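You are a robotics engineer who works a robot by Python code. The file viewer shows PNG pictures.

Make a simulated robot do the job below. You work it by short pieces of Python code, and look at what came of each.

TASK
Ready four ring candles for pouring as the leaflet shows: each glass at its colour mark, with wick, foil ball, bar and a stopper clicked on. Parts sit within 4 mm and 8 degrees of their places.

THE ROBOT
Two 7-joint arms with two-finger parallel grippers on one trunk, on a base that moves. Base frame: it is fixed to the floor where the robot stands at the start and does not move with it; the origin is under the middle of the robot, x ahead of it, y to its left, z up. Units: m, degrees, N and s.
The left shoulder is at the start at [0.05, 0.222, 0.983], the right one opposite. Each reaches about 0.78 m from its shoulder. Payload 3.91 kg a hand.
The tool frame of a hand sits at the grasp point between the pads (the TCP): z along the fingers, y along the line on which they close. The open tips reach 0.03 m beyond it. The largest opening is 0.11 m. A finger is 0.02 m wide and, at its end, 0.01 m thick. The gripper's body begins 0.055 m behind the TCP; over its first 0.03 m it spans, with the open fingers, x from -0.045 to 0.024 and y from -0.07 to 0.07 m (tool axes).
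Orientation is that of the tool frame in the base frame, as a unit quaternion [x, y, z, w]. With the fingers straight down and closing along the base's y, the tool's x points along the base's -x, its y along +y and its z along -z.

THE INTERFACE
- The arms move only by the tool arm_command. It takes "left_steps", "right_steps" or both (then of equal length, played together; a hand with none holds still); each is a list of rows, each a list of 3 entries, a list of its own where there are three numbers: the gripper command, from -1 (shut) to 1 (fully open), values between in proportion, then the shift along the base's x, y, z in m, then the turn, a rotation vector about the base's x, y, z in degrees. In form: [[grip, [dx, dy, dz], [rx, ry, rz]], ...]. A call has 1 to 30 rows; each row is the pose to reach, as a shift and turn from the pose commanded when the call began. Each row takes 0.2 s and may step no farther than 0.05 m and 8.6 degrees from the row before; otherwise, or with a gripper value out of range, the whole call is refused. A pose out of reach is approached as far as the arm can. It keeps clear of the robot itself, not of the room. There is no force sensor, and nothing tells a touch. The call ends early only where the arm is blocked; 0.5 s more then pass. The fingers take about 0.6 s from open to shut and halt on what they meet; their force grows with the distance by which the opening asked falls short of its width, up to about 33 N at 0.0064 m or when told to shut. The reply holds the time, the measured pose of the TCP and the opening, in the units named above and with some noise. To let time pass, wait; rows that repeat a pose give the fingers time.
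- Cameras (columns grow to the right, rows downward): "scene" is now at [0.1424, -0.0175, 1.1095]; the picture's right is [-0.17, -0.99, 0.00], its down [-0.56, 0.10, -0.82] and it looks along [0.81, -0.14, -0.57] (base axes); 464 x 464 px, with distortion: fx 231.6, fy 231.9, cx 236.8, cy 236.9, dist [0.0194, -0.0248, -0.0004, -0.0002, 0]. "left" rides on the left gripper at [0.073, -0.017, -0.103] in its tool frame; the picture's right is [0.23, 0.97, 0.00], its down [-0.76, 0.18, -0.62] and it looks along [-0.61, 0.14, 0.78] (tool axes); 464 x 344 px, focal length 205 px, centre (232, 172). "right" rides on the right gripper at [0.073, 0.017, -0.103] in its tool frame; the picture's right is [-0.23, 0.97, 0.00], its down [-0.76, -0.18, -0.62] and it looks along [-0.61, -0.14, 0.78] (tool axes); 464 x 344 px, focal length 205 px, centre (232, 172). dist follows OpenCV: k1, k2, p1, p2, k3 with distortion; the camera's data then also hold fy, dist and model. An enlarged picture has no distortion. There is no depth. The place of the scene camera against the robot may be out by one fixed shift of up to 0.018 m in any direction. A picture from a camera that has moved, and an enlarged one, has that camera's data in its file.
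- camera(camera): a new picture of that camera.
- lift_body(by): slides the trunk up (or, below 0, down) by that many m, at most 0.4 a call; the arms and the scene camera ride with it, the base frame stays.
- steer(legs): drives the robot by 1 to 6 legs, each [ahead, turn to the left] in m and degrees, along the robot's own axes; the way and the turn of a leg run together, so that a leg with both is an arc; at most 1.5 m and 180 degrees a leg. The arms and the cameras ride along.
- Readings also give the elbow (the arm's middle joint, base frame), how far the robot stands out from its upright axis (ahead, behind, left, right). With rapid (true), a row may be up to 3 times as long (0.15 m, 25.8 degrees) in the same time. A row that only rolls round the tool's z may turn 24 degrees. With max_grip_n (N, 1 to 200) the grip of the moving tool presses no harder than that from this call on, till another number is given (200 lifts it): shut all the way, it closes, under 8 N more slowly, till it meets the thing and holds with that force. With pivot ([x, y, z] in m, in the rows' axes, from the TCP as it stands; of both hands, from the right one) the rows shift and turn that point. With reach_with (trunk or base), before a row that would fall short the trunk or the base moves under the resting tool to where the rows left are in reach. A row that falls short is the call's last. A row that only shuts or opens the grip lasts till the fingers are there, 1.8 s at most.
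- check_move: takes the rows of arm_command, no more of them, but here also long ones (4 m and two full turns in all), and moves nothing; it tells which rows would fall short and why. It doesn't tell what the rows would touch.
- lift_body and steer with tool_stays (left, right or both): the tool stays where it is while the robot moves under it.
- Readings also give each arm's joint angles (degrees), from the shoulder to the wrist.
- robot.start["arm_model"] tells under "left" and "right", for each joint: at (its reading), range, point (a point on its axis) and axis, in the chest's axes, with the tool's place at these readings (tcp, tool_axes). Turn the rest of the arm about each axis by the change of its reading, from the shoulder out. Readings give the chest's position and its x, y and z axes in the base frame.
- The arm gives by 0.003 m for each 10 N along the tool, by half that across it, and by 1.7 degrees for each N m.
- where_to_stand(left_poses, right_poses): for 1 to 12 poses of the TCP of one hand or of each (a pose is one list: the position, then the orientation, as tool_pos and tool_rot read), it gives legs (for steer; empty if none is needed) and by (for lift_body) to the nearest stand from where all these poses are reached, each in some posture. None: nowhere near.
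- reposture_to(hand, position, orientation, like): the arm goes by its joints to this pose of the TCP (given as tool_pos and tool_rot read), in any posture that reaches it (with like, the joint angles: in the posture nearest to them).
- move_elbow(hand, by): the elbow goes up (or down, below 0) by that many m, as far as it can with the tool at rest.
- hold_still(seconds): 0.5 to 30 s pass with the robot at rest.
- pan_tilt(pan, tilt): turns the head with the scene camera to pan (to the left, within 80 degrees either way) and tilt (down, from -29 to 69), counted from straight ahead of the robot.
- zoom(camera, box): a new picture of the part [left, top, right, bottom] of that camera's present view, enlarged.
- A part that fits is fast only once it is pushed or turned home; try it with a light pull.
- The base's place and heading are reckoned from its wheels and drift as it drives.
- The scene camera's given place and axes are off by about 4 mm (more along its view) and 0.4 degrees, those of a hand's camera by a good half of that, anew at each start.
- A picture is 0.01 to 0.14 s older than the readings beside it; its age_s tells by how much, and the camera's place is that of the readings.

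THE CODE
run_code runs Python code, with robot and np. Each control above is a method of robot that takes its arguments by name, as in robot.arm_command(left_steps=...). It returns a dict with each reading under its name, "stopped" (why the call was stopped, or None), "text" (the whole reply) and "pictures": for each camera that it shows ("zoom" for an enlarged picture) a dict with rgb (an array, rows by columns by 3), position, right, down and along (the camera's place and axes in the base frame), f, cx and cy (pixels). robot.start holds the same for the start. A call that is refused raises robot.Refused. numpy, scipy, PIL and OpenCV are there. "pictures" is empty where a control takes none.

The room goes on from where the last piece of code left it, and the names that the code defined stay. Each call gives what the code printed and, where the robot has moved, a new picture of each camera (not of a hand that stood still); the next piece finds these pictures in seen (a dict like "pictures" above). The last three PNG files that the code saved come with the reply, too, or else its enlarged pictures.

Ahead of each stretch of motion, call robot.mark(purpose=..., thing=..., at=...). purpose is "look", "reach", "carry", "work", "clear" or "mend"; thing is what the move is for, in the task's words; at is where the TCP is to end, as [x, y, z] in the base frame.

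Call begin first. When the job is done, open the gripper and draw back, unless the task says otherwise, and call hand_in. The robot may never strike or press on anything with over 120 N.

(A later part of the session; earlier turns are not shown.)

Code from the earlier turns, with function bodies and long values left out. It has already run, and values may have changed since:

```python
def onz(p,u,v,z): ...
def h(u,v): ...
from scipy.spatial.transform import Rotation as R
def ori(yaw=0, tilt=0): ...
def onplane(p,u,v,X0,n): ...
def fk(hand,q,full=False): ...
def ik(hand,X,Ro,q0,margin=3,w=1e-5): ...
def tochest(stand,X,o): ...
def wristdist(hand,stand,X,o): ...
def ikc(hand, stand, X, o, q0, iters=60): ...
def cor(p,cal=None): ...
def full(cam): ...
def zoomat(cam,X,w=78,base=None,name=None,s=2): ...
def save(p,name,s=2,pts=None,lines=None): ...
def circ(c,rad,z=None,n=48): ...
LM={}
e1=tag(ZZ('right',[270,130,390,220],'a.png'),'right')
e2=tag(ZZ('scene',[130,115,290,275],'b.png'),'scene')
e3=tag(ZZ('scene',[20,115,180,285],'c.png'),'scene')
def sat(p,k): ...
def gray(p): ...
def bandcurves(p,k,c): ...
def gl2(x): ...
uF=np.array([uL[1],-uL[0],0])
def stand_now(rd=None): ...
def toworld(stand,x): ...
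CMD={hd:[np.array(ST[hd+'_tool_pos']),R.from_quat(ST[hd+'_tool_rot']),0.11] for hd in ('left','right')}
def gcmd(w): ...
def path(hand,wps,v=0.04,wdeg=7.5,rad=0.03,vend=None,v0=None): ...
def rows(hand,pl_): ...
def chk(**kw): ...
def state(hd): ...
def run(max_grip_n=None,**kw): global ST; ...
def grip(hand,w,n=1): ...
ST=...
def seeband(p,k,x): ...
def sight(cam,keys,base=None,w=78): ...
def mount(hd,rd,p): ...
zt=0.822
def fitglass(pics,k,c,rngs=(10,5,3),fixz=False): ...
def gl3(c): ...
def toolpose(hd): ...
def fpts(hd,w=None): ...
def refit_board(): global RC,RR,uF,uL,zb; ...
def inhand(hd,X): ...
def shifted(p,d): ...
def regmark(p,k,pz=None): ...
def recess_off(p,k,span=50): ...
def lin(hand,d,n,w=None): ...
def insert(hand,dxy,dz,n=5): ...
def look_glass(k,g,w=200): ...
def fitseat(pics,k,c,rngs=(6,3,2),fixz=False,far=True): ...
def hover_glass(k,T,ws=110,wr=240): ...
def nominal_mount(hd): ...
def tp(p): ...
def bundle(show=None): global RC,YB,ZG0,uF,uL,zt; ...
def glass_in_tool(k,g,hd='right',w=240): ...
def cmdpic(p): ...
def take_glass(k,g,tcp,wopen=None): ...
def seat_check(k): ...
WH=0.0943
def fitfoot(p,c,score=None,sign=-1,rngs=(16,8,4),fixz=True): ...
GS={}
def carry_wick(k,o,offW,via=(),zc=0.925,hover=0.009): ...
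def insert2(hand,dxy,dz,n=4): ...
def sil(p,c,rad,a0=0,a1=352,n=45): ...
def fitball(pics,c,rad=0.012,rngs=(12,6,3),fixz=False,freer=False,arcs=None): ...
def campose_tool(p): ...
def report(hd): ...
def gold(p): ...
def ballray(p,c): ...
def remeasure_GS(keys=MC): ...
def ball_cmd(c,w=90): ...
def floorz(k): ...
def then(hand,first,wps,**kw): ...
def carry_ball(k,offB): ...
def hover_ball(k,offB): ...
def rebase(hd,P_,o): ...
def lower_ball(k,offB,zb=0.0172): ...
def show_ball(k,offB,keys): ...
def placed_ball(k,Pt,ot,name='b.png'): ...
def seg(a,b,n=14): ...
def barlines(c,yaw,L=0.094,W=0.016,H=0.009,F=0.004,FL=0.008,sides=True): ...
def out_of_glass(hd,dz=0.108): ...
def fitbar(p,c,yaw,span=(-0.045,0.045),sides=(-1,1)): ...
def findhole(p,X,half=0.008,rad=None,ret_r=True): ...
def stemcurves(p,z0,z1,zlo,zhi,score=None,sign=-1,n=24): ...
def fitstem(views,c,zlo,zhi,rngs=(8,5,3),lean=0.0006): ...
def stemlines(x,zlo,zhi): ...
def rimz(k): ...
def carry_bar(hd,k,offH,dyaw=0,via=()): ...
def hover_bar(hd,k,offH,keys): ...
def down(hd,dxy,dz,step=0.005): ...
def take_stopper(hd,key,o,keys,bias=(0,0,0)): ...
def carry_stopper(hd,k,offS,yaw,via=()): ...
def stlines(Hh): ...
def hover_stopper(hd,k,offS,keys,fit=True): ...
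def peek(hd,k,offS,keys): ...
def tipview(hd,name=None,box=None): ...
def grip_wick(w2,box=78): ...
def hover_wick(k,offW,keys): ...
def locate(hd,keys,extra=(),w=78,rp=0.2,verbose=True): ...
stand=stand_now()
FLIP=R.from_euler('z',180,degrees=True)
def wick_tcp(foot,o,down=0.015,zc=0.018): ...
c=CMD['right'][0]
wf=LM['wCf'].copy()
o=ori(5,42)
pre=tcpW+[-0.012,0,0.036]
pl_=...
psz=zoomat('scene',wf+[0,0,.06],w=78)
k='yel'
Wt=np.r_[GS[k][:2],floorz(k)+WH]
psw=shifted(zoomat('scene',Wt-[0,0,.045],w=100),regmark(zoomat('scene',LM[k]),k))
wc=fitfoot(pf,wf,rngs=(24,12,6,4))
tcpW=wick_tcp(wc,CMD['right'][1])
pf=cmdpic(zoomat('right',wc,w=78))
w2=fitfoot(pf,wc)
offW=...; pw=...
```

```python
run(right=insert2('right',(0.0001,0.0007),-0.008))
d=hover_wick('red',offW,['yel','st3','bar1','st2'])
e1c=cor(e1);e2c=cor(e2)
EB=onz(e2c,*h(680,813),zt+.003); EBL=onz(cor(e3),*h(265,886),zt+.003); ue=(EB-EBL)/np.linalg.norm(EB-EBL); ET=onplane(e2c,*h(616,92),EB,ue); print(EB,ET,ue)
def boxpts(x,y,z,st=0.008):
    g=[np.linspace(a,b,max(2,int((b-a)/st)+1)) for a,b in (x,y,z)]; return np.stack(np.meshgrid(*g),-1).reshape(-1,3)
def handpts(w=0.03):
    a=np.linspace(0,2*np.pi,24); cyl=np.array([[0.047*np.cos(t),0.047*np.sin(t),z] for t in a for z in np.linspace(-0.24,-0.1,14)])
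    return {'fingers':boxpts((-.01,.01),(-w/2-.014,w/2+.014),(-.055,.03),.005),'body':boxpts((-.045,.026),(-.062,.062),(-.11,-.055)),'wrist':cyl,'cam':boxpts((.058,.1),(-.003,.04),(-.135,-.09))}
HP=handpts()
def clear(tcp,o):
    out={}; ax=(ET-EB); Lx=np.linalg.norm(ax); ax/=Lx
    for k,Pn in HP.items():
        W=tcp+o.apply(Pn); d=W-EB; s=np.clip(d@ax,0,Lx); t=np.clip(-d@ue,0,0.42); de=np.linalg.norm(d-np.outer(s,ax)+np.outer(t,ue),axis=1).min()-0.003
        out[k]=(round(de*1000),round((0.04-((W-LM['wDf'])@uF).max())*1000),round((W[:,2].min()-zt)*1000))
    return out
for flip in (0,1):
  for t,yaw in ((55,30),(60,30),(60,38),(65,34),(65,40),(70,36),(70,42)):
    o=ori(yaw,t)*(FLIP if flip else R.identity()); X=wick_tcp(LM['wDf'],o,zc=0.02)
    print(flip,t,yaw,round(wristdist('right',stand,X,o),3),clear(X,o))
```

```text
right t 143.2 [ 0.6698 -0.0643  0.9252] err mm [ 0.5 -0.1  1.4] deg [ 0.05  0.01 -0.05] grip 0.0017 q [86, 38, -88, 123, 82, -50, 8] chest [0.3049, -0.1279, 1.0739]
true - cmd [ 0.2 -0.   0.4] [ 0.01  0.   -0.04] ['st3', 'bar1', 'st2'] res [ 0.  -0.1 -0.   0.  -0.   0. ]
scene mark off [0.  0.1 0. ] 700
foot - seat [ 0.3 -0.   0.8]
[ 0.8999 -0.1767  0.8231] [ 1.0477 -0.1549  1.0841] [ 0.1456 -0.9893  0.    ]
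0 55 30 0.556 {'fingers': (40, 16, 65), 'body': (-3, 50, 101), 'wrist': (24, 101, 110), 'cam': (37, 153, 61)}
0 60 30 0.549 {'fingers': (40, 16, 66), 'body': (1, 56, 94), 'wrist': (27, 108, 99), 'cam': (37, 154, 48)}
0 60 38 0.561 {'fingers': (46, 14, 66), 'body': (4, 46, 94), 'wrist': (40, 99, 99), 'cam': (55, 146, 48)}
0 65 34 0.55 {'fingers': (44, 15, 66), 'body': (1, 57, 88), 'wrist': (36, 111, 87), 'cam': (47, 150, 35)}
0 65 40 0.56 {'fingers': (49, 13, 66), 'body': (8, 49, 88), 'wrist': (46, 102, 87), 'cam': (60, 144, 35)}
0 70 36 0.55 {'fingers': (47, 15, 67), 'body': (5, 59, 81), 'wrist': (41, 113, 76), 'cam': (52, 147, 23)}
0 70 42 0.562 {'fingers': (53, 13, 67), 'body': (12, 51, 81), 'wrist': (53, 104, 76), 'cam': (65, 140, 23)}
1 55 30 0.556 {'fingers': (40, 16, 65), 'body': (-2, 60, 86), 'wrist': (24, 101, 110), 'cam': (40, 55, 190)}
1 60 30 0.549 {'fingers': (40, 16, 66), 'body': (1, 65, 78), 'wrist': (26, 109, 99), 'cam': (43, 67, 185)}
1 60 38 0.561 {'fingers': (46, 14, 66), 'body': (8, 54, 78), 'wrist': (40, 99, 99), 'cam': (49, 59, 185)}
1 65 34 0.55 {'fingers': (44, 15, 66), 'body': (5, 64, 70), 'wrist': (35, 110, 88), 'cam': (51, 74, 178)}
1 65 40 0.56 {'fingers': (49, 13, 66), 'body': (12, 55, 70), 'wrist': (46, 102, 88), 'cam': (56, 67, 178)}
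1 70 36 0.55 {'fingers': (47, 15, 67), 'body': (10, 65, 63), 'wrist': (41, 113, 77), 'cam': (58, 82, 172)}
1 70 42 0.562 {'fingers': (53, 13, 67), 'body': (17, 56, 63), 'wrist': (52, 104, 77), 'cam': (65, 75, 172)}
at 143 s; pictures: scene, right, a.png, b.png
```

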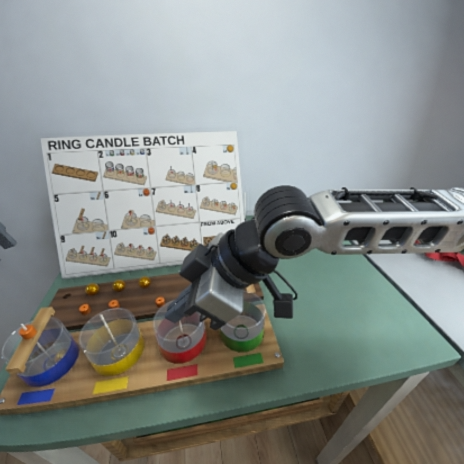

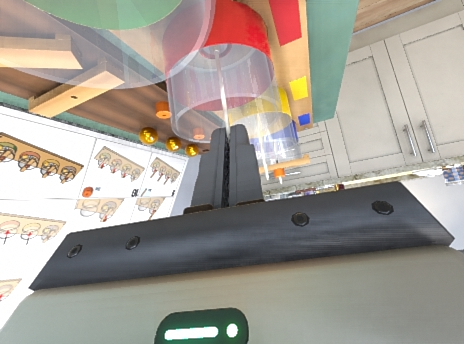

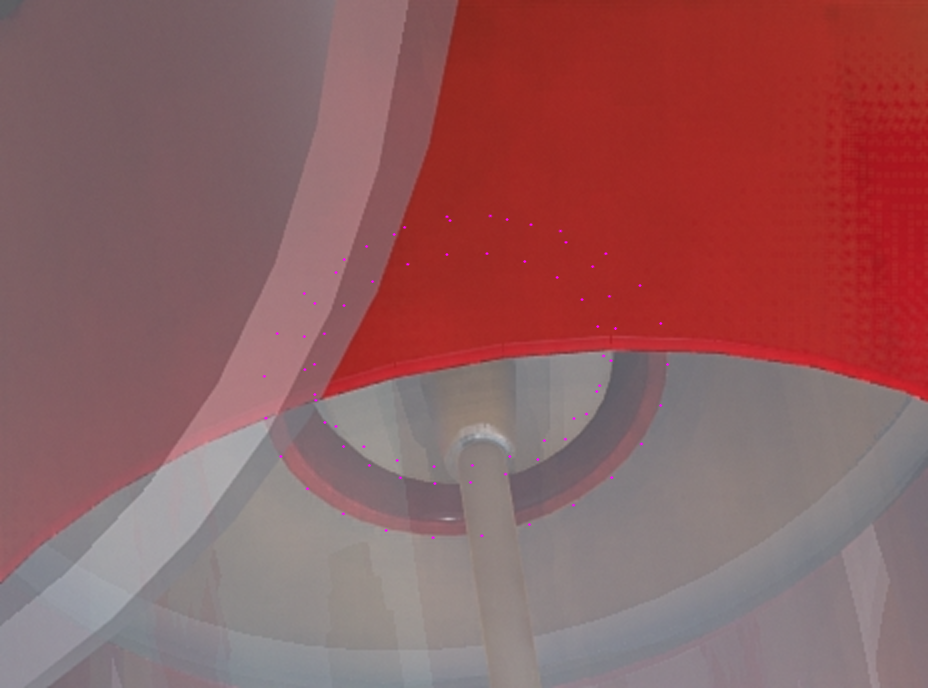

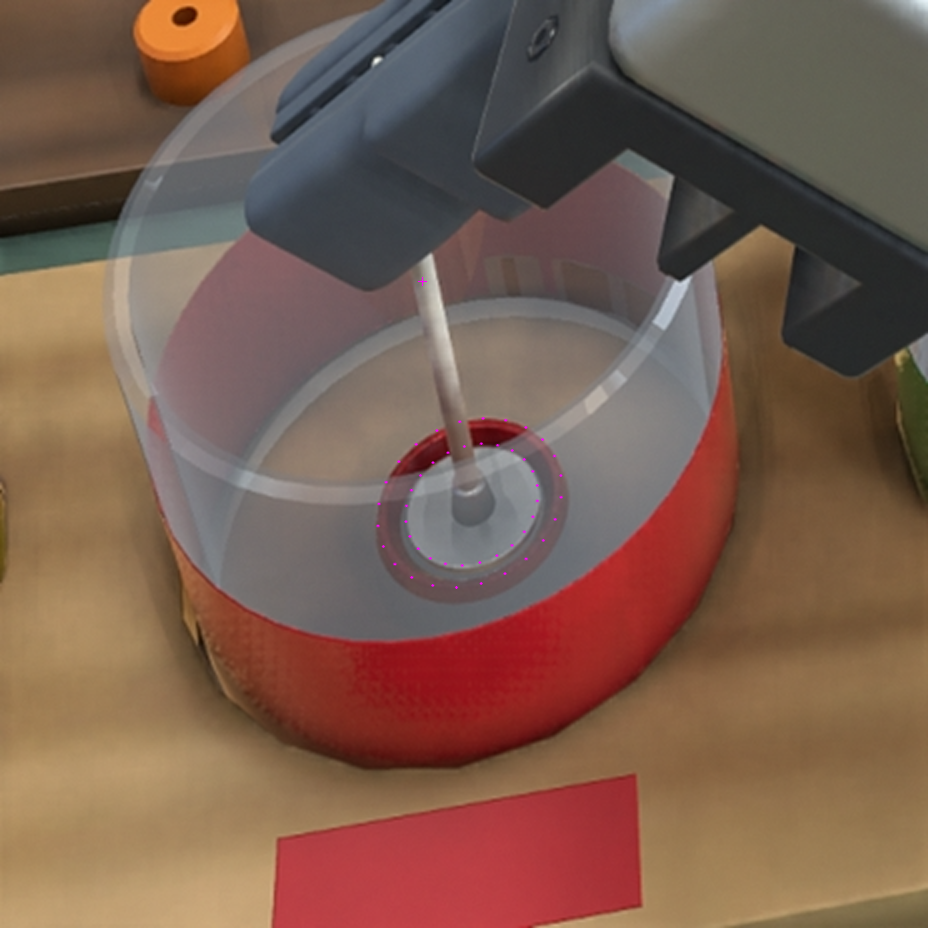

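```python
pr_=full('right')
for uv in [(400,181),(454,244),(70,227),(29,290)]: print(onplane(tp(pr_),*uv,[0.024,0,0],[1,0,0]))
oD=ori(45,69); wf=LM['wDf'].copy(); tcpD=wick_tcp(wf,oD,zc=0.02); back=-np.array([np.cos(np.radians(50)),np.sin(np.radians(50)),0])
preD=tcpD+back*0.035+[0,0,0.012]
print(tcpD,wristdist('right',stand,tcpD,oD),clear(tcpD,oD),clear(tcpD+[0,0,.01],oD))
c=CMD['right'][0]
pl_=path('right',[(c+[0,-0.012,0.065],None,0.022),((0.78,-0.25,0.99),ori(65,52),0.026),(preD+back*0.07+[0,0,.025],oD,0.026),(preD,oD,0.026)],v=0.04,rad=0.025,v0=0.008,vend=0.004)
print(len(pl_),[min(v[0] for v in clear(p,o).values()) for p,o,_ in pl_])
o4=ori(95,69); t4=wick_tcp(np.r_[GS['green'][:2],0.832],o4,zc=0.02)
chk(right=pl_+[(tcpD,oD,0.026),(tcpD+back*0.08+[0,0,.02],oD,0.026),((0.85,-0.26,1.01),ori(70,69),0.026),(t4+[0,0,.095],o4,0.026),(t4,o4,0.026)])
```

```text
[ 0.024   0.0543 -0.0565]
[ 0.024   0.0532 -0.0758]
[ 0.024  -0.0545 -0.0536]
[ 0.024  -0.0525 -0.0753]
[ 1.0646 -0.1957  0.9066] 0.5685578288114813 {'fingers': (56, 12, 66), 'body': (14, 46, 82), 'wrist': (58, 98, 79), 'cam': (72, 137, 25)} {'fingers': (54, 12, 76), 'body': (12, 46, 92), 'wrist': (59, 98, 89), 'cam': (71, 137, 35)}
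17 [198, 214, 215, 202, 188, 174, 163, 149, 123, 102, 83, 64, 62, 64, 62, 45, 39]
every row is in reach
at 143 s; pictures: scene
```

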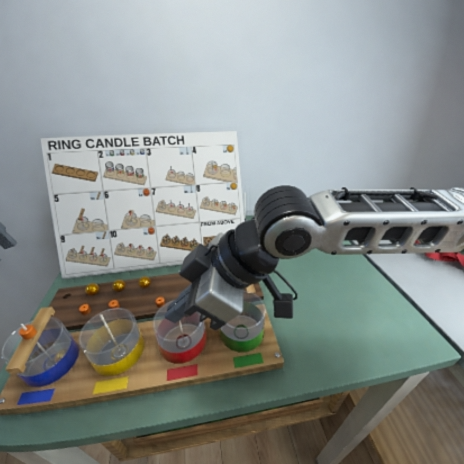

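```python
oD=ori(43,68); tcpD=wick_tcp(wf,oD,zc=0.02); back=-np.array([np.cos(np.radians(43)),np.sin(np.radians(43)),0]); preD=tcpD+back*0.035+[0,0,0.012]
robot.mark(purpose='clear',thing='wick',at=[c[0],c[1],0.99])
run(right=grip('right',0.022,2))
pl_=path('right',[(c+[0,-0.012,0.065],None,0.022),((0.78,-0.25,0.99),ori(65,52),0.026),(preD+back*0.07+[0,0,.025],oD,0.026),(preD,oD,0.026)],v=0.035,rad=0.025,v0=0.008,vend=0.004)
robot.mark(purpose='reach',thing='wick',at=list(map(float,preD)))
run(right=pl_); print(ST['right_elbow']); report('right')
pw=cmdpic(zoomat('right',wf+[0,0,.05],w=300)); save(pw,'a.png',2,pts=[wf,wf+[0,0,WH-.001],wf+[0,0,.05]],lines=[circ(wf,0.009,n=24)])
psz=zoomat('scene',wf+[0,-0.04,.06],w=100); save(psz,'b.png',2,pts=[wf,wf+[0,0,WH-.001]]+list(fpts('right')))
k='red'; Wt=np.r_[GS[k][:2],floorz(k)+WH]
psw=shifted(zoomat('scene',Wt-[0,0,.045],w=100),regmark(zoomat('scene',LM[k]),k)); save(psw,'c.png',2,pts=[Wt],lines=[circ(GS[k],0.009,floorz(k)+.001,24)])
```

```text
right t 143.9 [ 0.6694 -0.0647  0.9243] err mm [-0.1 -0.4  0.1] deg [ 0.04  0.01 -0.02] grip 0.0215 q [86, 38, -88, 123, 82, -50, 8] chest [0.305, -0.1279, 1.0739]
right t 148.2 [ 1.0374 -0.2186  0.9192] err mm [-1.2  0.4  0.2] deg [0.11 0.39 0.04] grip 0.0252 q [73, 33, -72, 56, 107, -26, -37] chest [0.3049, -0.128, 1.0741]
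[0.648, -0.454, 1.0051]
right camera-derived - cmd [-0.2  0.4  0.7] [ 0.06  0.31 -0.09]
right t 148.2 [ 1.0374 -0.2186  0.9192] err mm [-1.2  0.4  0.2] deg [0.11 0.39 0.04] grip 0.0252 q [73, 33, -72, 56, 107, -26, -37] chest [0.3049, -0.128, 1.0741]
scene mark off [0.1 0.1 0. ] 702
at 148 s; pictures: scene, right, a.png, b.png, c.png
```

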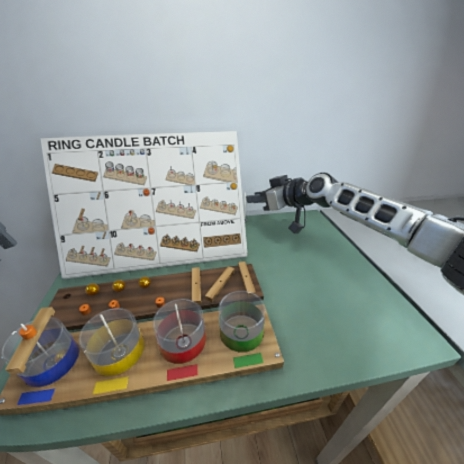

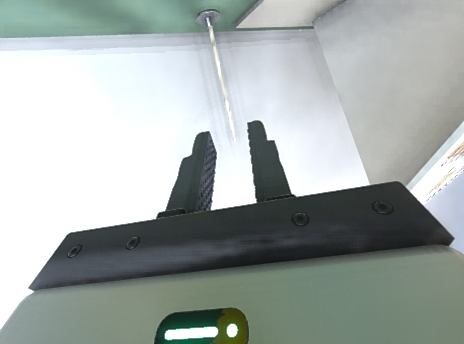

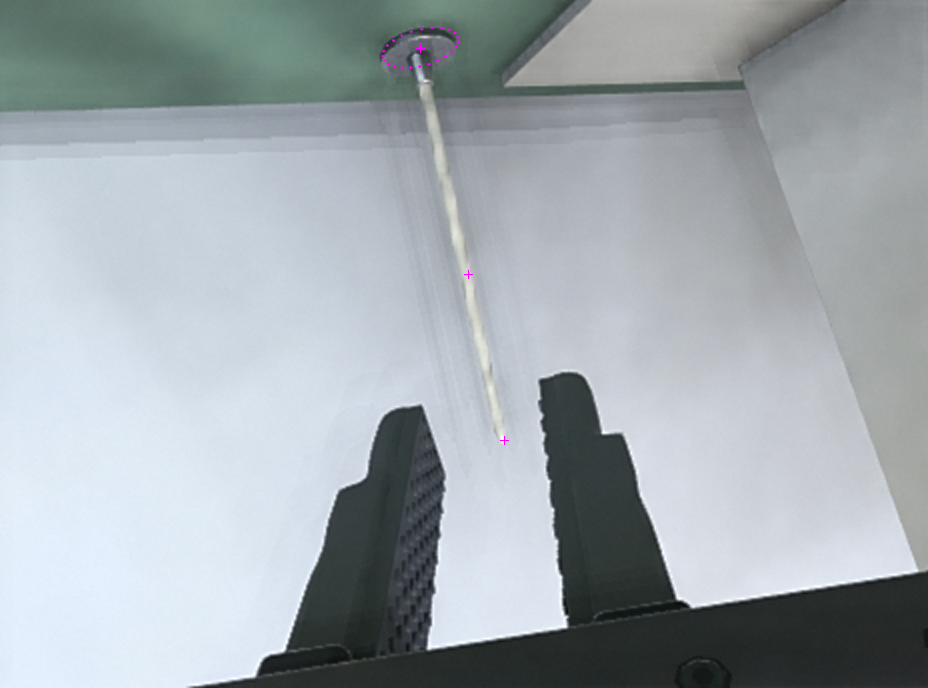

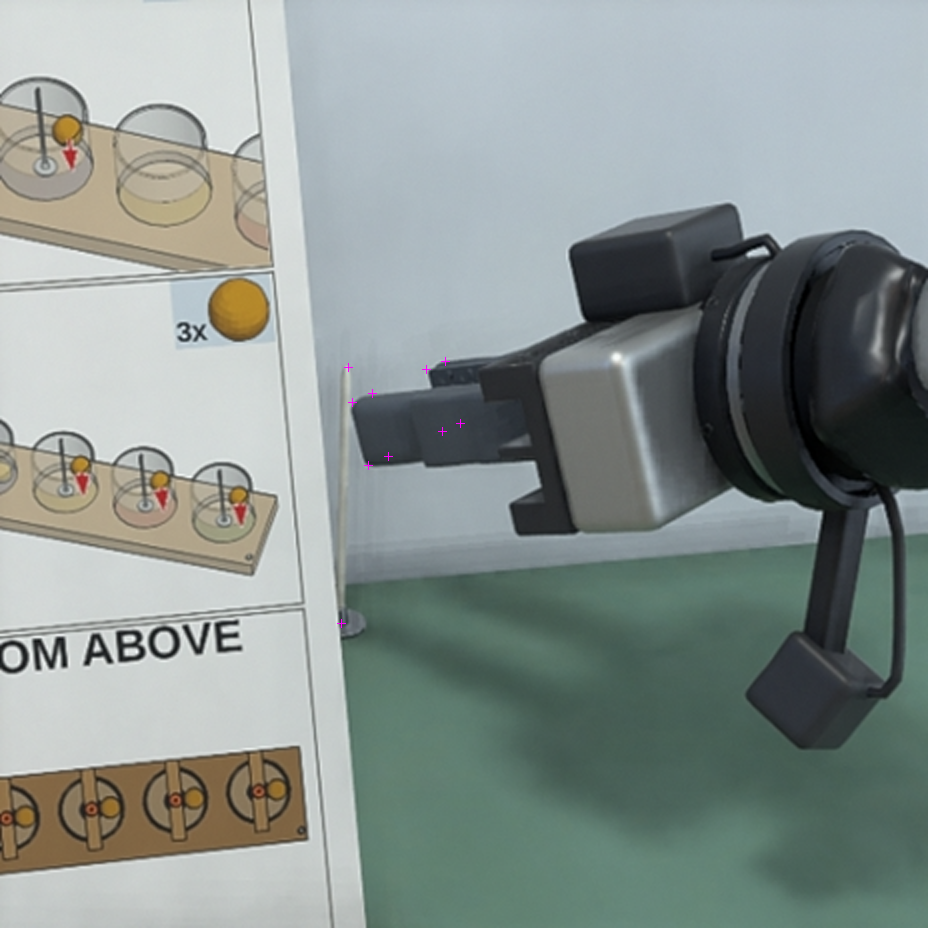

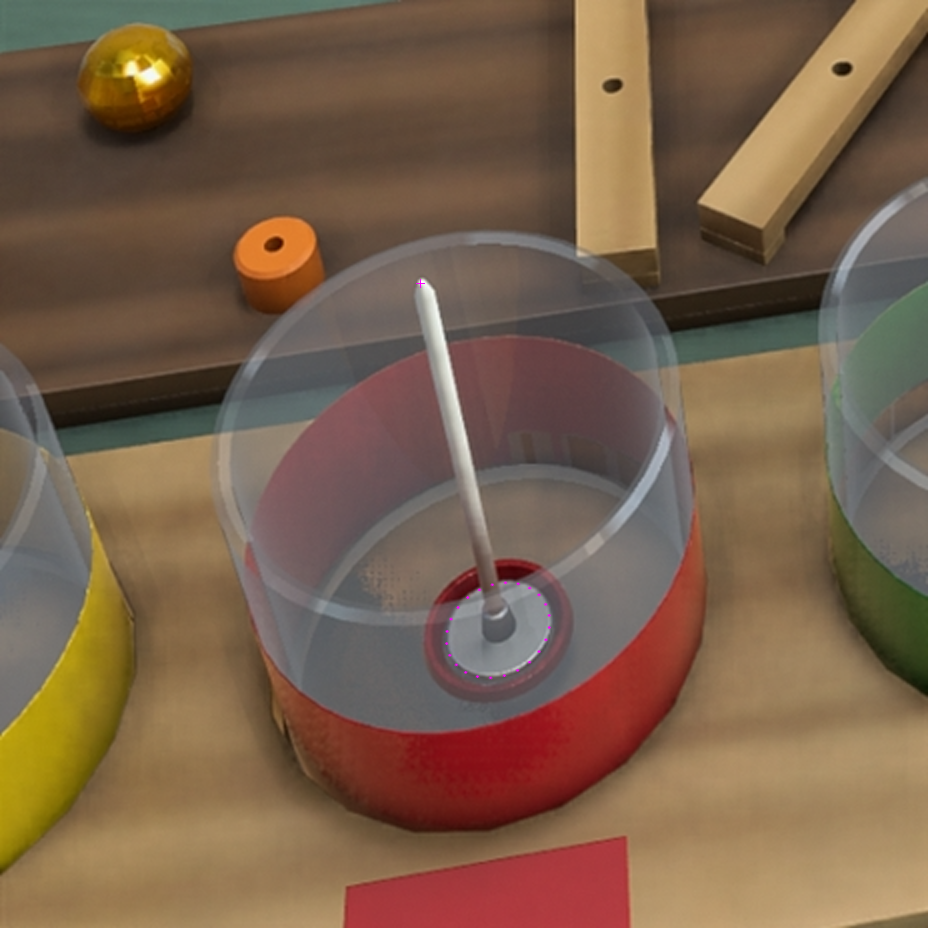

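```python
import inspect
save(full('scene'),'a.png',2); save(full('right'),'b.png',2)
```

```text
at 148 s; pictures: a.png, b.png
```

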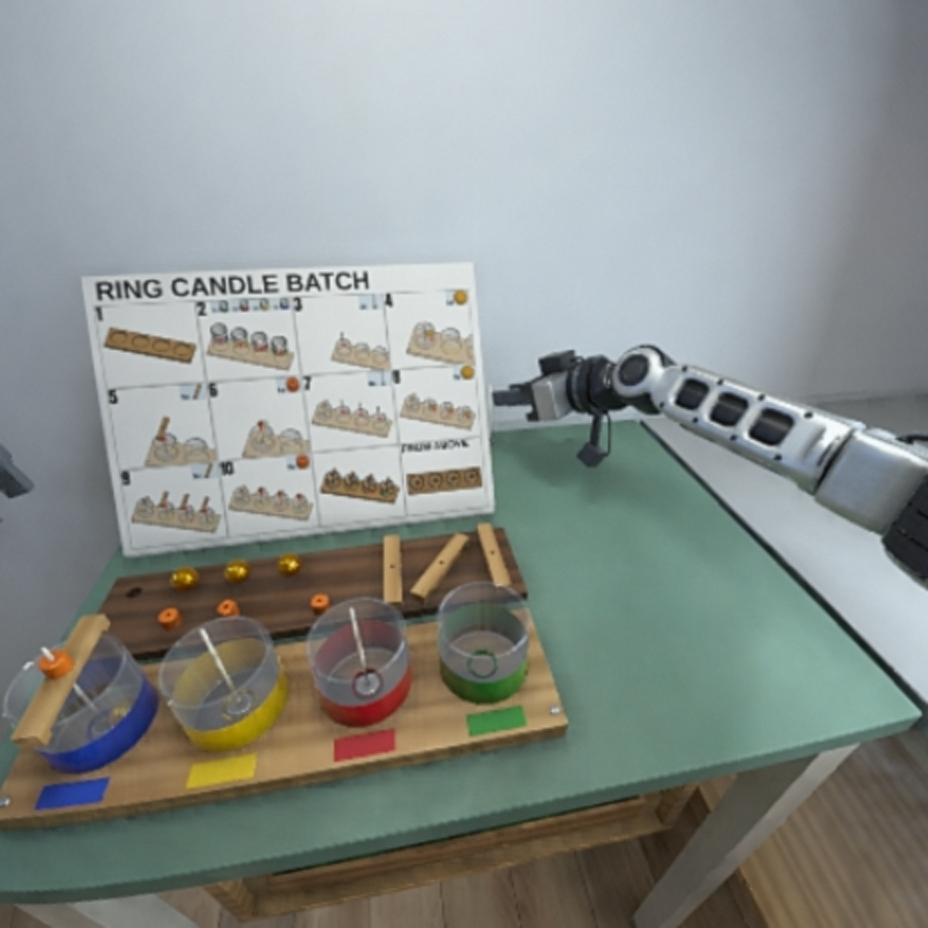

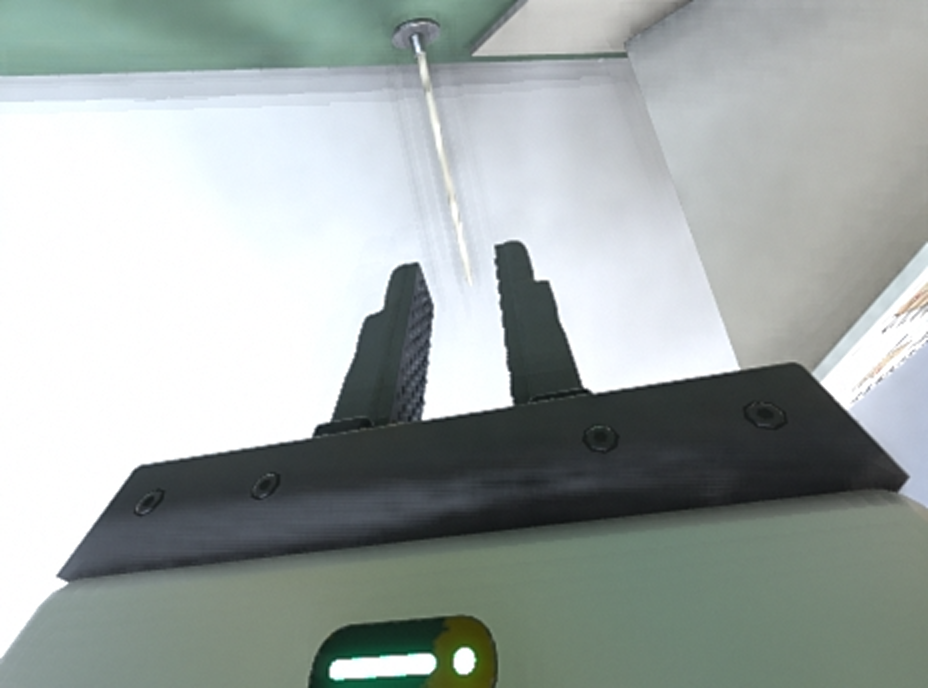

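```python
print(clear(tcpD,oD))
pl_=path('right',[(tcpD,oD,0.024)],v=0.012,v0=0.006,vend=0.004)
chk(right=pl_)
robot.mark(purpose='reach',thing='wick',at=list(map(float,tcpD)))
run(right=pl_)
report('right')
pf=full('right')
save(cmdpic(pf),'a.png',2,lines=[circ(wf,0.009,n=24)],pts=[wf+[0,0,z] for z in (0.02,0.04,0.06,0.08,0.093)])
print(inhand('right',wf))
```

```text
{'fingers': (54, 13, 66), 'body': (12, 48, 83), 'wrist': (54, 101, 81), 'cam': (67, 140, 28)}
every row is in reach
right t 149.7 [ 1.0642 -0.1948  0.9077] err mm [-0.   0.4  0.7] deg [0.08 0.48 0.07] grip 0.0241 q [72, 23, -66, 40, 111, -29, -48] chest [0.305, -0.128, 1.0741]
right camera-derived - cmd [ 0.4  0.5 -0.7] [ 0.1   0.31 -0.06]
right t 149.7 [ 1.0642 -0.1948  0.9077] err mm [-0.   0.4  0.7] deg [0.08 0.48 0.07] grip 0.0241 q [72, 23, -66, 40, 111, -29, -48] chest [0.305, -0.128, 1.0741]
[ 0.0726 -0.      0.0493]
at 150 s; pictures: scene, right, a.png
```

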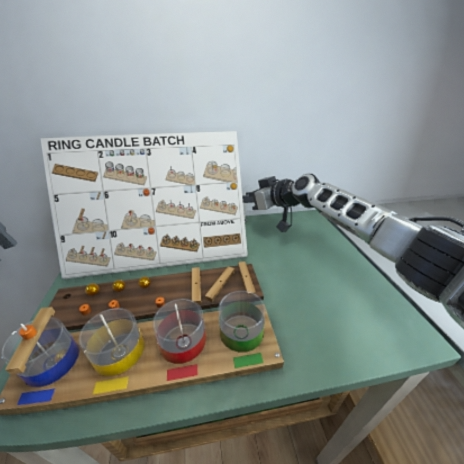

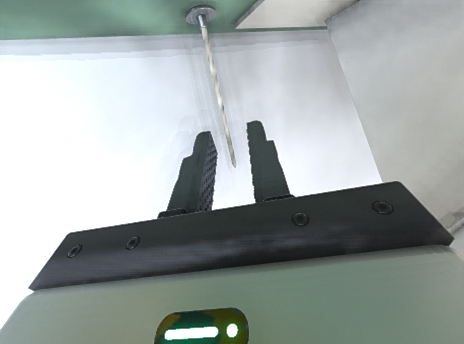

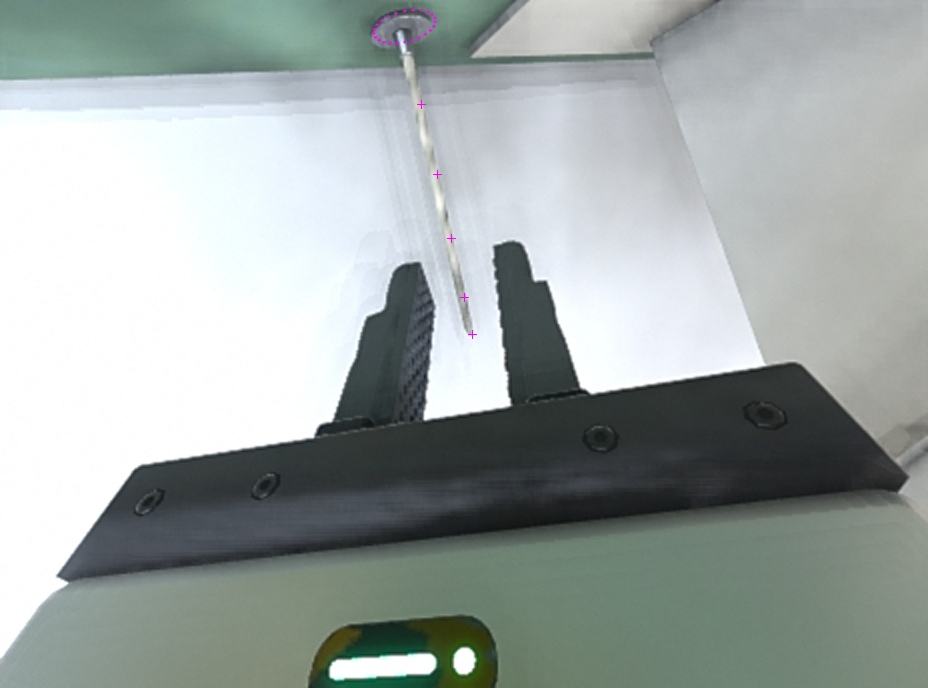

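```python
robot.mark(purpose='reach',thing='wick',at=list(map(float,tcpD)))
offW=grip_wick(wf)
print(offW)
save(cmdpic(full('right')),'a.png',2,lines=[circ(wf,0.009,n=24)],pts=[wf+[0,0,z] for z in (0.02,0.04,0.06,0.08,0.093)])
```

```text
right t 151.5 [ 1.0642 -0.1948  0.9077] err mm [-0.   0.4  0.7] deg [0.08 0.48 0.07] grip 0.0016 q [72, 23, -66, 40, 111, -29, -48] chest [0.305, -0.1279, 1.0741]
med px 1.67 41
[2.6 2.2 0. ] in tool [ 0.0713 -0.0001  0.0524]
Traceback (most recent call last):
  File "code95", line 2, in <module>
    offW=grip_wick(wf)
  File "code84", line 6, in grip_wick
    assert np.linalg.norm(w3-w2)<0.003
           ^^^^^^^^^^^^^^^^^^^^^^^^^^^
AssertionError
at 152 s; pictures: scene, right, c.png
```

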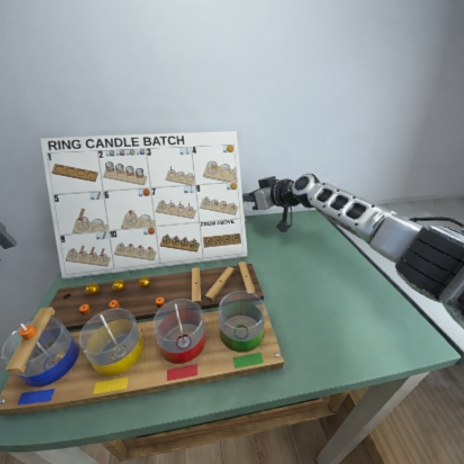

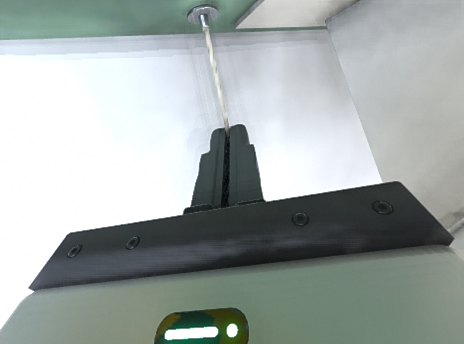

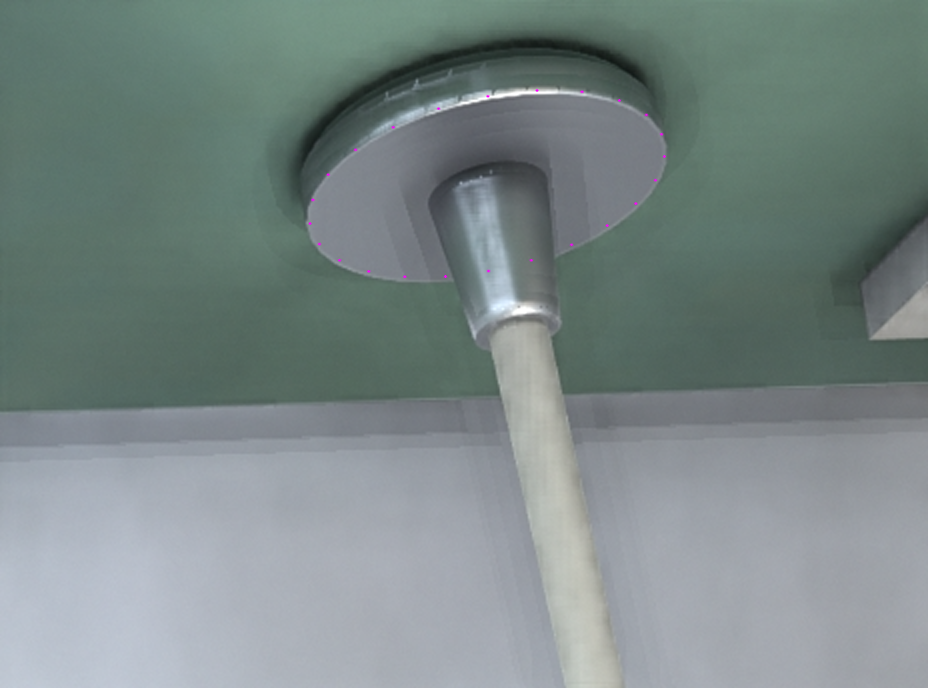

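```python
pf=cmdpic(zoomat('right',wf,w=78))
w3=fitfoot(pf,wf+[0.0026,0.0022,0],fixz=False,rngs=(8,4,3)); print(((w3-wf)*1000).round(2),inhand('right',w3))
save(pf,'c.png',2,lines=[circ(w3,0.009,n=36),circ(w3,0.009,w3[2]-0.002,n=36)])
print(pf['position'], zt, WH)
pF=cmdpic(full('right'))
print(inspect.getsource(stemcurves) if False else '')
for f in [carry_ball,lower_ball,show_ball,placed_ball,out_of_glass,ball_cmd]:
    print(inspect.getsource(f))
```

```text
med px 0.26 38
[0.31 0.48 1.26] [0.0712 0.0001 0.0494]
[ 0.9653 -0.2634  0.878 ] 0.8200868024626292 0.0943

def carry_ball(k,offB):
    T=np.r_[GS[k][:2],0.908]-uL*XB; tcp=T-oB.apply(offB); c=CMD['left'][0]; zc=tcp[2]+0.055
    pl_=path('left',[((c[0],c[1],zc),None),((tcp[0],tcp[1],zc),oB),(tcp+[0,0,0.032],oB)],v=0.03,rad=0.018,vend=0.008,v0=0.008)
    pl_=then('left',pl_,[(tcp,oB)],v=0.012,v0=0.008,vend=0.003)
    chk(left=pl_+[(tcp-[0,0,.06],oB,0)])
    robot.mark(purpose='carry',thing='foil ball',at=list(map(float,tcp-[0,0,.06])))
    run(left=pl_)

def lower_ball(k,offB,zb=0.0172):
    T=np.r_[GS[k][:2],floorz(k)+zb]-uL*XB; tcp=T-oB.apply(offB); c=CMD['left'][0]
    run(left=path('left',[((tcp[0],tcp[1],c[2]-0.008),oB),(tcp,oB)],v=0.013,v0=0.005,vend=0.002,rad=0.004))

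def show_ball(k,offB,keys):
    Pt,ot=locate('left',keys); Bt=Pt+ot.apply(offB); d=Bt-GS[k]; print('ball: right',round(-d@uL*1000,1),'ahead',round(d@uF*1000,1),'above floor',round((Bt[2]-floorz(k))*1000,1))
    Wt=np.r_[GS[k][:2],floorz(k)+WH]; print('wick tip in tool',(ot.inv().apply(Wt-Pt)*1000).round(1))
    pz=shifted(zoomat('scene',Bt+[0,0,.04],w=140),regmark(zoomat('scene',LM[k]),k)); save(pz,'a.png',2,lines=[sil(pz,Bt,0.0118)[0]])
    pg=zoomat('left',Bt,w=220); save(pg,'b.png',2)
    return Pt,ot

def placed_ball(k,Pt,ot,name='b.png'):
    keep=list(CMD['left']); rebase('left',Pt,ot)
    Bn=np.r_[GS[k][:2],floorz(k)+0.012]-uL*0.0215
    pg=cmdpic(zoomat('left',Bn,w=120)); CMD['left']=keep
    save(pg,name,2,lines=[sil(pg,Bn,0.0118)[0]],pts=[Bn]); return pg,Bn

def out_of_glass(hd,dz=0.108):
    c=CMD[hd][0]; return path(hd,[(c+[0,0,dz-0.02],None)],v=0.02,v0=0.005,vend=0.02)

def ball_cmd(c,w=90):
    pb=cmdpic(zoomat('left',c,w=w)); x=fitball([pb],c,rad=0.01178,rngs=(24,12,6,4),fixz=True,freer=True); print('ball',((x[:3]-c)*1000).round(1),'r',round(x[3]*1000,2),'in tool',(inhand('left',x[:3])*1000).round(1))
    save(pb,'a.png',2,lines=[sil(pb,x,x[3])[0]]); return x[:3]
at 152 s; pictures: c.png
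```

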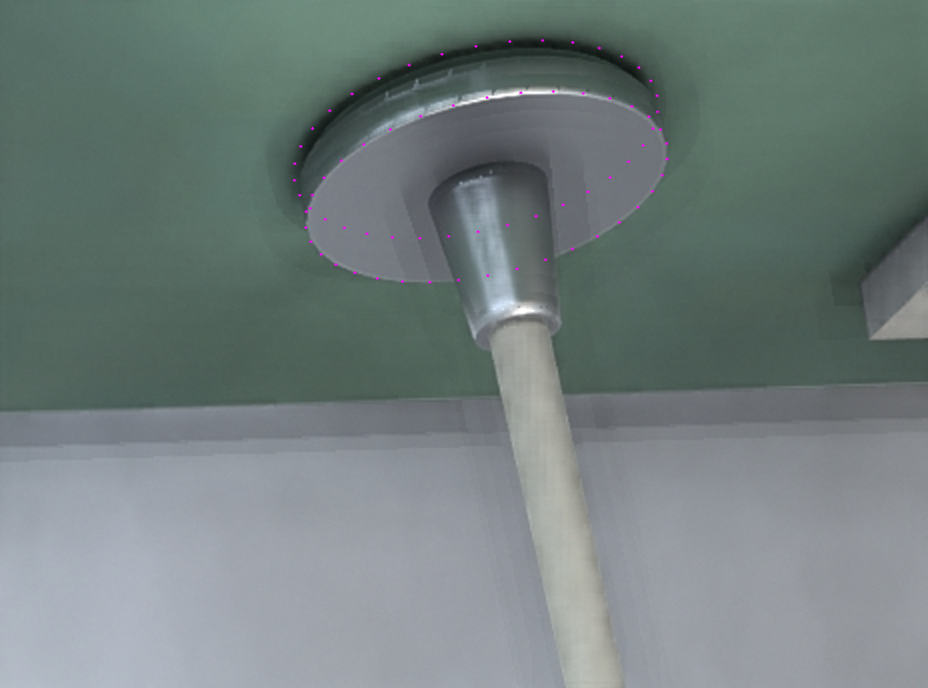

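```python
offW=inhand('right',w3-[0,0,0.0008]); print(offW)
oG=ori(95,68); k='green'
T=np.array([GS[k][0],GS[k][1],floorz(k)+0.001+0.009]); tcpG=T-oG.apply(offW); print(tcpG)
c=CMD['right'][0]
zc=0.915
pl_=path('right',[(c+[0,0,0.010]+back*0.004,None),(c+[0,0,0.025]+back*0.085,None)],v=0.022,v0=0.004,vend=0.022,rad=0.008)
pl_=then('right',pl_,[((0.85,-0.275,1.0),ori(70,68)),(tcpG+[0,0,zc-T[2]],oG),(tcpG,oG)],v=0.036,v0=0.022,rad=0.022,vend=0.004)
for p_,o_,_ in pl_: print(p_.round(3),(p_+o_.apply(offW)).round(3),clear(p_,o_))
chk(right=pl_[:30])
```

```text
[0.072  0.0001 0.0497]
[ 0.6861 -0.1678  0.9261]
[ 1.062 -0.197  0.913] [ 1.076 -0.184  0.828] {'fingers': (52, 15, 73), 'body': (11, 50, 90), 'wrist': (56, 103, 87), 'cam': (68, 142, 34)}
[ 1.055 -0.204  0.919] [ 1.069 -0.191  0.833] {'fingers': (52, 23, 78), 'body': (15, 58, 95), 'wrist': (65, 111, 92), 'cam': (73, 150, 39)}
[ 1.042 -0.216  0.922] [ 1.056 -0.203  0.837] {'fingers': (53, 38, 81), 'body': (30, 72, 98), 'wrist': (80, 126, 96), 'cam': (85, 164, 43)}
[ 1.029 -0.228  0.925] [ 1.043 -0.215  0.84 ] {'fingers': (54, 52, 85), 'body': (47, 87, 102), 'wrist': (97, 141, 99), 'cam': (99, 179, 46)}
[ 1.015 -0.241  0.929] [ 1.029 -0.228  0.843] {'fingers': (55, 67, 88), 'body': (65, 102, 105), 'wrist': (114, 155, 102), 'cam': (114, 194, 49)}
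[ 1.002 -0.253  0.932] [ 1.016 -0.24   0.847] {'fingers': (56, 82, 91), 'body': (82, 117, 108), 'wrist': (131, 170, 106), 'cam': (129, 209, 53)}
[ 0.976 -0.257  0.944] [ 0.989 -0.243  0.858] {'fingers': (45, 109, 103), 'body': (109, 138, 120), 'wrist': (156, 190, 118), 'cam': (151, 230, 65)}
[ 0.944 -0.262  0.958] [ 0.955 -0.246  0.873] {'fingers': (58, 141, 117), 'body': (142, 164, 134), 'wrist': (187, 213, 132), 'cam': (178, 255, 79)}
[ 0.912 -0.266  0.972] [ 0.921 -0.25   0.887] {'fingers': (84, 174, 132), 'body': (168, 189, 149), 'wrist': (213, 236, 146), 'cam': (206, 280, 93)}
[ 0.879 -0.271  0.987] [ 0.887 -0.253  0.902] {'fingers': (106, 207, 146), 'body': (187, 215, 163), 'wrist': (234, 259, 161), 'cam': (230, 304, 108)}
[ 0.848 -0.271  0.998] [ 0.854 -0.253  0.913] {'fingers': (125, 240, 158), 'body': (199, 241, 175), 'wrist': (247, 281, 172), 'cam': (247, 326, 119)}
[ 0.818 -0.254  1.   ] [ 0.823 -0.235  0.915] {'fingers': (135, 268, 159), 'body': (197, 264, 176), 'wrist': (245, 300, 174), 'cam': (248, 346, 121)}
[ 0.788 -0.235  1.   ] [ 0.791 -0.216  0.915] {'fingers': (150, 297, 160), 'body': (193, 286, 177), 'wrist': (241, 319, 174), 'cam': (246, 365, 121)}
[ 0.758 -0.215  1.   ] [ 0.76  -0.196  0.915] {'fingers': (172, 325, 160), 'body': (193, 309, 177), 'wrist': (241, 337, 174), 'cam': (246, 383, 121)}
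[ 0.729 -0.196  1.   ] [ 0.729 -0.177  0.915] {'fingers': (196, 354, 160), 'body': (199, 332, 177), 'wrist': (243, 356, 174), 'cam': (248, 402, 121)}
[ 0.699 -0.177  1.   ] [ 0.698 -0.157  0.914] {'fingers': (220, 382, 159), 'body': (210, 355, 176), 'wrist': (249, 375, 174), 'cam': (252, 420, 121)}
[ 0.686 -0.168  0.98 ] [ 0.684 -0.149  0.895] {'fingers': (221, 395, 140), 'body': (207, 366, 157), 'wrist': (243, 384, 154), 'cam': (246, 428, 101)}
[ 0.686 -0.168  0.952] [ 0.684 -0.149  0.866] {'fingers': (207, 395, 111), 'body': (193, 366, 128), 'wrist': (230, 384, 126), 'cam': (237, 428, 73)}
[ 0.686 -0.168  0.934] [ 0.684 -0.149  0.848] {'fingers': (198, 395, 93), 'body': (184, 366, 110), 'wrist': (221, 384, 107), 'cam': (232, 428, 55)}
[ 0.686 -0.168  0.926] [ 0.684 -0.149  0.841] {'fingers': (195, 395, 85), 'body': (180, 366, 102), 'wrist': (218, 384, 100), 'cam': (230, 428, 47)}
every row is in reach
at 152 s; pictures: scene
```

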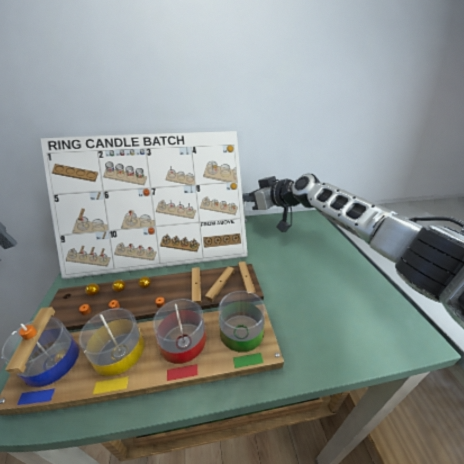

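```python
print(ST['right_elbow'],ST['right_joint angles'],ST['chest position'])
print([k for k in ST.keys()])
am=robot.start['arm_model']['right']; print(am)
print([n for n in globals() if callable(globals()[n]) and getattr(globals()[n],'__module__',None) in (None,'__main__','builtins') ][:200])
```

```text
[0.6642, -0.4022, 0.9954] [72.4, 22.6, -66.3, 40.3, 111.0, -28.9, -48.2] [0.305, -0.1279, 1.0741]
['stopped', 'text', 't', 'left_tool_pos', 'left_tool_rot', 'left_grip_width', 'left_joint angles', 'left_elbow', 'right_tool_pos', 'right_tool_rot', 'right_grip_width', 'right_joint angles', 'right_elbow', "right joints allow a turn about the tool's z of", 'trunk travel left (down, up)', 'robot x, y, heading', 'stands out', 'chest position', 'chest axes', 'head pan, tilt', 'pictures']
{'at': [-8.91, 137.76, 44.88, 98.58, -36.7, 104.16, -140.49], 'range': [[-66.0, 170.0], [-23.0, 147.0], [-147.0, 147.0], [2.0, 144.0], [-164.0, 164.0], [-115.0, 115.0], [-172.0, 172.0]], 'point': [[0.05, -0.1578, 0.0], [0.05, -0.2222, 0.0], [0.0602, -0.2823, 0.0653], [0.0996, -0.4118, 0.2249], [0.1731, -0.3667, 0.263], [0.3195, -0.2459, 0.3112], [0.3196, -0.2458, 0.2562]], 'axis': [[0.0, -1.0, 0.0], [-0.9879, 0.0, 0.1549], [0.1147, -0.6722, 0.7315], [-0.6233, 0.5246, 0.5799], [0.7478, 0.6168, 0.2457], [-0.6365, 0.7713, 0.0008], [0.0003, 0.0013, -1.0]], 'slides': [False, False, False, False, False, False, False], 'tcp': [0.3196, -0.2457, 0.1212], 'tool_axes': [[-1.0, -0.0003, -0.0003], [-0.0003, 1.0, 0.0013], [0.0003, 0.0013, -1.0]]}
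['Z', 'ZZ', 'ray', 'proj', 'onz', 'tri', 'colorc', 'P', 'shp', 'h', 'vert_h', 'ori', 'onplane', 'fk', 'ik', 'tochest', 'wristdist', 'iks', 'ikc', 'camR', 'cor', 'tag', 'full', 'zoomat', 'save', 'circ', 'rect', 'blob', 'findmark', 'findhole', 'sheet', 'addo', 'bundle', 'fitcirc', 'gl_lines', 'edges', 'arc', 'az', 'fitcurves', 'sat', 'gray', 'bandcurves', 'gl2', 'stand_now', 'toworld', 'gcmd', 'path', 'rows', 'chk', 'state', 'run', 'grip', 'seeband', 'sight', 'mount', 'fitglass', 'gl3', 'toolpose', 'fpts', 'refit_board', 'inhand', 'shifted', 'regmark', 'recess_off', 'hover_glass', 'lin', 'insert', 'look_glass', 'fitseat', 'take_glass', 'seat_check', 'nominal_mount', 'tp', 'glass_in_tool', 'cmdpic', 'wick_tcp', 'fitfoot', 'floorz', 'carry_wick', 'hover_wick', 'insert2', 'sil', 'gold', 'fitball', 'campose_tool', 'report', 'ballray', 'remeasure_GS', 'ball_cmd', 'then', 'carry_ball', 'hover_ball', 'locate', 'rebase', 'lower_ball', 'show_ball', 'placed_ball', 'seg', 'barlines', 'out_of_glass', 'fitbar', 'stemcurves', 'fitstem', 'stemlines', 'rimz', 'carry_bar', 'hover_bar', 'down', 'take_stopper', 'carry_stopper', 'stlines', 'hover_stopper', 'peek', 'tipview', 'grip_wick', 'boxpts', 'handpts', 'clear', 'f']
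at 152 s; pictures: none, as the robot has not moved
```

```python
bx,by,hd_=ST['robot x, y, heading']; stand=(ST['chest position'][0],ST['chest position'][1],hd_,ST['chest position'][2])
Rz=R.from_euler('z',hd_,degrees=True); C0=np.array(ST['chest position'])
def track(hand,pl,q=None,centre=False):
    q=np.array(ST[hand+'_joint angles']) if q is None else q
    for p_,o_,_ in pl:
        x,r=tochest(stand,p_,o_)
        q,e=(ikc(hand,stand,p_,o_,q) if centre else ik(hand,x,r,q))
        pts=fk(hand,q,True)[2]
        print(p_.round(3),'elbow',(Rz.apply(pts[3])+C0).round(3),'wrist',(Rz.apply(pts[5])+C0).round(3),q.round().astype(int),round(e,4))
track('right',pl_); print(); track('right',pl_[::3]+[pl_[-1]],centre=True)
```

```text
[ 1.062 -0.197  0.913] elbow [ 0.662 -0.414  0.999] wrist [ 0.934 -0.317  0.984] [ 73  25 -68  44 110 -28 -45] 0.0
[ 1.055 -0.204  0.919] elbow [ 0.658 -0.431  1.001] wrist [ 0.926 -0.324  0.99 ] [ 73  28 -69  49 108 -27 -41] 0.0
[ 1.042 -0.216  0.922] elbow [ 0.65  -0.454  1.003] wrist [ 0.913 -0.336  0.993] [ 73  33 -71  56 107 -26 -37] 0.0
[ 1.029 -0.228  0.925] elbow [ 0.641 -0.475  1.006] wrist [ 0.9   -0.348  0.996] [ 73  37 -73  62 105 -25 -33] 0.0
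[ 1.015 -0.241  0.929] elbow [ 0.631 -0.494  1.009] wrist [ 0.887 -0.361  1.   ] [ 73  42 -74  67 104 -24 -30] 0.0
[ 1.002 -0.253  0.932] elbow [ 0.62  -0.512  1.013] wrist [ 0.873 -0.373  1.003] [ 73  46 -75  72 103 -23 -27] 0.0
[ 0.976 -0.257  0.944] elbow [ 0.606 -0.53   1.013] wrist [ 0.857 -0.387  1.015] [ 71  50 -71  78 107 -27 -33] 0.0
[ 0.944 -0.262  0.958] elbow [ 0.59  -0.549  1.015] wrist [ 0.839 -0.403  1.029] [ 69  54 -68  84 113 -32 -38] 0.0
[ 0.912 -0.266  0.972] elbow [ 0.574 -0.564  1.018] wrist [ 0.821 -0.417  1.044] [ 68  59 -65  89 118 -37 -43] 0.0
[ 0.879 -0.271  0.987] elbow [ 0.559 -0.577  1.023] wrist [ 0.804 -0.43   1.058] [ 67  63 -62  93 124 -42 -48] 0.0
[ 0.848 -0.271  0.998] elbow [ 0.546 -0.587  1.027] wrist [ 0.789 -0.436  1.07 ] [ 66  66 -60  97 128 -46 -51] 0.0
[ 0.818 -0.254  1.   ] elbow [ 0.54  -0.591  1.028] wrist [ 0.772 -0.424  1.071] [ 65  67 -59 103 130 -47 -52] 0.0
[ 0.788 -0.235  1.   ] elbow [ 0.538 -0.592  1.027] wrist [ 0.756 -0.408  1.071] [ 65  67 -60 107 130 -47 -51] 0.0
[ 0.758 -0.215  1.   ] elbow [ 0.538 -0.592  1.027] wrist [ 0.74  -0.39   1.071] [ 64  67 -60 112 130 -47 -51] 0.0
[ 0.729 -0.196  1.   ] elbow [ 0.541 -0.59   1.025] wrist [ 0.724 -0.372  1.071] [ 64  67 -60 116 130 -46 -50] 0.0
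[ 0.699 -0.177  1.   ] elbow [ 0.546 -0.586  1.023] wrist [ 0.709 -0.352  1.071] [ 65  65 -61 120 130 -46 -49] 0.0
[ 0.686 -0.168  0.98 ] elbow [ 0.547 -0.584  1.015] wrist [ 0.701 -0.343  1.052] [ 62  65 -62 122 128 -45 -52] 0.0
[ 0.686 -0.168  0.952] elbow [ 0.543 -0.584  1.005] wrist [ 0.701 -0.343  1.023] [ 58  64 -63 121 128 -43 -56] 0.0
[ 0.686 -0.168  0.934] elbow [ 0.541 -0.583  0.998] wrist [ 0.701 -0.343  1.005] [ 56  64 -64 120 127 -42 -59] 0.0
[ 0.686 -0.168  0.926] elbow [ 0.54  -0.583  0.996] wrist [ 0.701 -0.343  0.997] [ 55  64 -65 120 127 -42 -60] 0.0

[ 1.062 -0.197  0.913] elbow [ 0.656 -0.392  0.964] wrist [ 0.934 -0.317  0.984] [ 64  19 -39  44  83 -38 -43] 0.0
[ 1.029 -0.228  0.925] elbow [ 0.631 -0.436  0.938] wrist [ 0.9   -0.348  0.996] [ 56  27 -34  62  75 -43 -33] 0.0
[ 0.976 -0.257  0.944] elbow [ 0.6   -0.48   0.923] wrist [ 0.857 -0.387  1.015] [ 49  35 -28  78  78 -50 -31] 0.0
[ 0.879 -0.271  0.987] elbow [ 0.565 -0.529  0.93 ] wrist [ 0.804 -0.43   1.058] [ 42  46 -20  93  97 -63 -38] 0.0
[ 0.788 -0.235  1.   ] elbow [ 0.546 -0.544  0.928] wrist [ 0.756 -0.408  1.071] [ 37  49 -18 107 106 -67 -38] 0.0
[ 0.699 -0.177  1.   ] elbow [ 0.547 -0.539  0.921] wrist [ 0.709 -0.352  1.071] [ 37  48 -23 120 109 -67 -36] 0.0
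[ 0.686 -0.168  0.934] elbow [ 0.518 -0.536  0.893] wrist [ 0.701 -0.343  1.005] [ 26  46 -25 120 106 -64 -45] 0.0
[ 0.686 -0.168  0.926] elbow [ 0.515 -0.536  0.89 ] wrist [ 0.701 -0.343  0.997] [ 25  46 -25 120 105 -64 -47] 0.0
at 152 s; pictures: none, as the robot has not moved
```

```python
robot.mark(purpose='carry',thing='wick',at=list(map(float,tcpG-[0,0,0.009])))
pl_=path('right',[(c+[0,0,0.010]+back*0.004,None),(c+[0,0,0.025]+back*0.085,None)],v=0.02,v0=0.002,vend=0.02,rad=0.008)
pl_=then('right',pl_,[((0.85,-0.275,1.0),ori(70,68)),(tcpG+[0,0,zc-T[2]],oG),(tcpG+[0,0,0.045],oG)],v=0.036,v0=0.02,rad=0.022,vend=0.012)
run(right=pl_); print(ST['right_elbow'])
if ST['right_elbow'][2]>0.93:
    run(right=path('right',[(tcpG,oG)],v=0.016,v0=0.012,vend=0.004)); print(ST['right_elbow'])
    d=hover_wick('green',offW,['blue','yel','red','green','st1','st2','st3','bar1','bar2','bar3'])
```

```text
right t 155.7 [ 0.6847 -0.1684  0.9727] err mm [-1.4 -0.6  1.6] deg [-0.1  -0.01  0.08] grip 0.0016 q [64, 65, -65, 122, 129, -44, -53] chest [0.3041, -0.1287, 1.0712]
[0.5451, -0.5869, 1.0154]
right t 156.8 [ 0.686  -0.1671  0.9271] err mm [-0.1  0.7  1. ] deg [-0.1  -0.01  0.08] grip 0.0016 q [57, 64, -66, 120, 128, -41, -60] chest [0.304, -0.1288, 1.0715]
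[0.5387, -0.5814, 0.9975]
true - cmd [ 0.2  0.3 -0.5] [-0.11  0.03  0.06] ['bar1', 'bar2'] res [-0. -0.  0.  0.]
scene mark off [-0.   0.1 -0. ] 678
foot - seat [0.2 0.1 8.5]
at 157 s; pictures: scene, right, a.png, b.png
```

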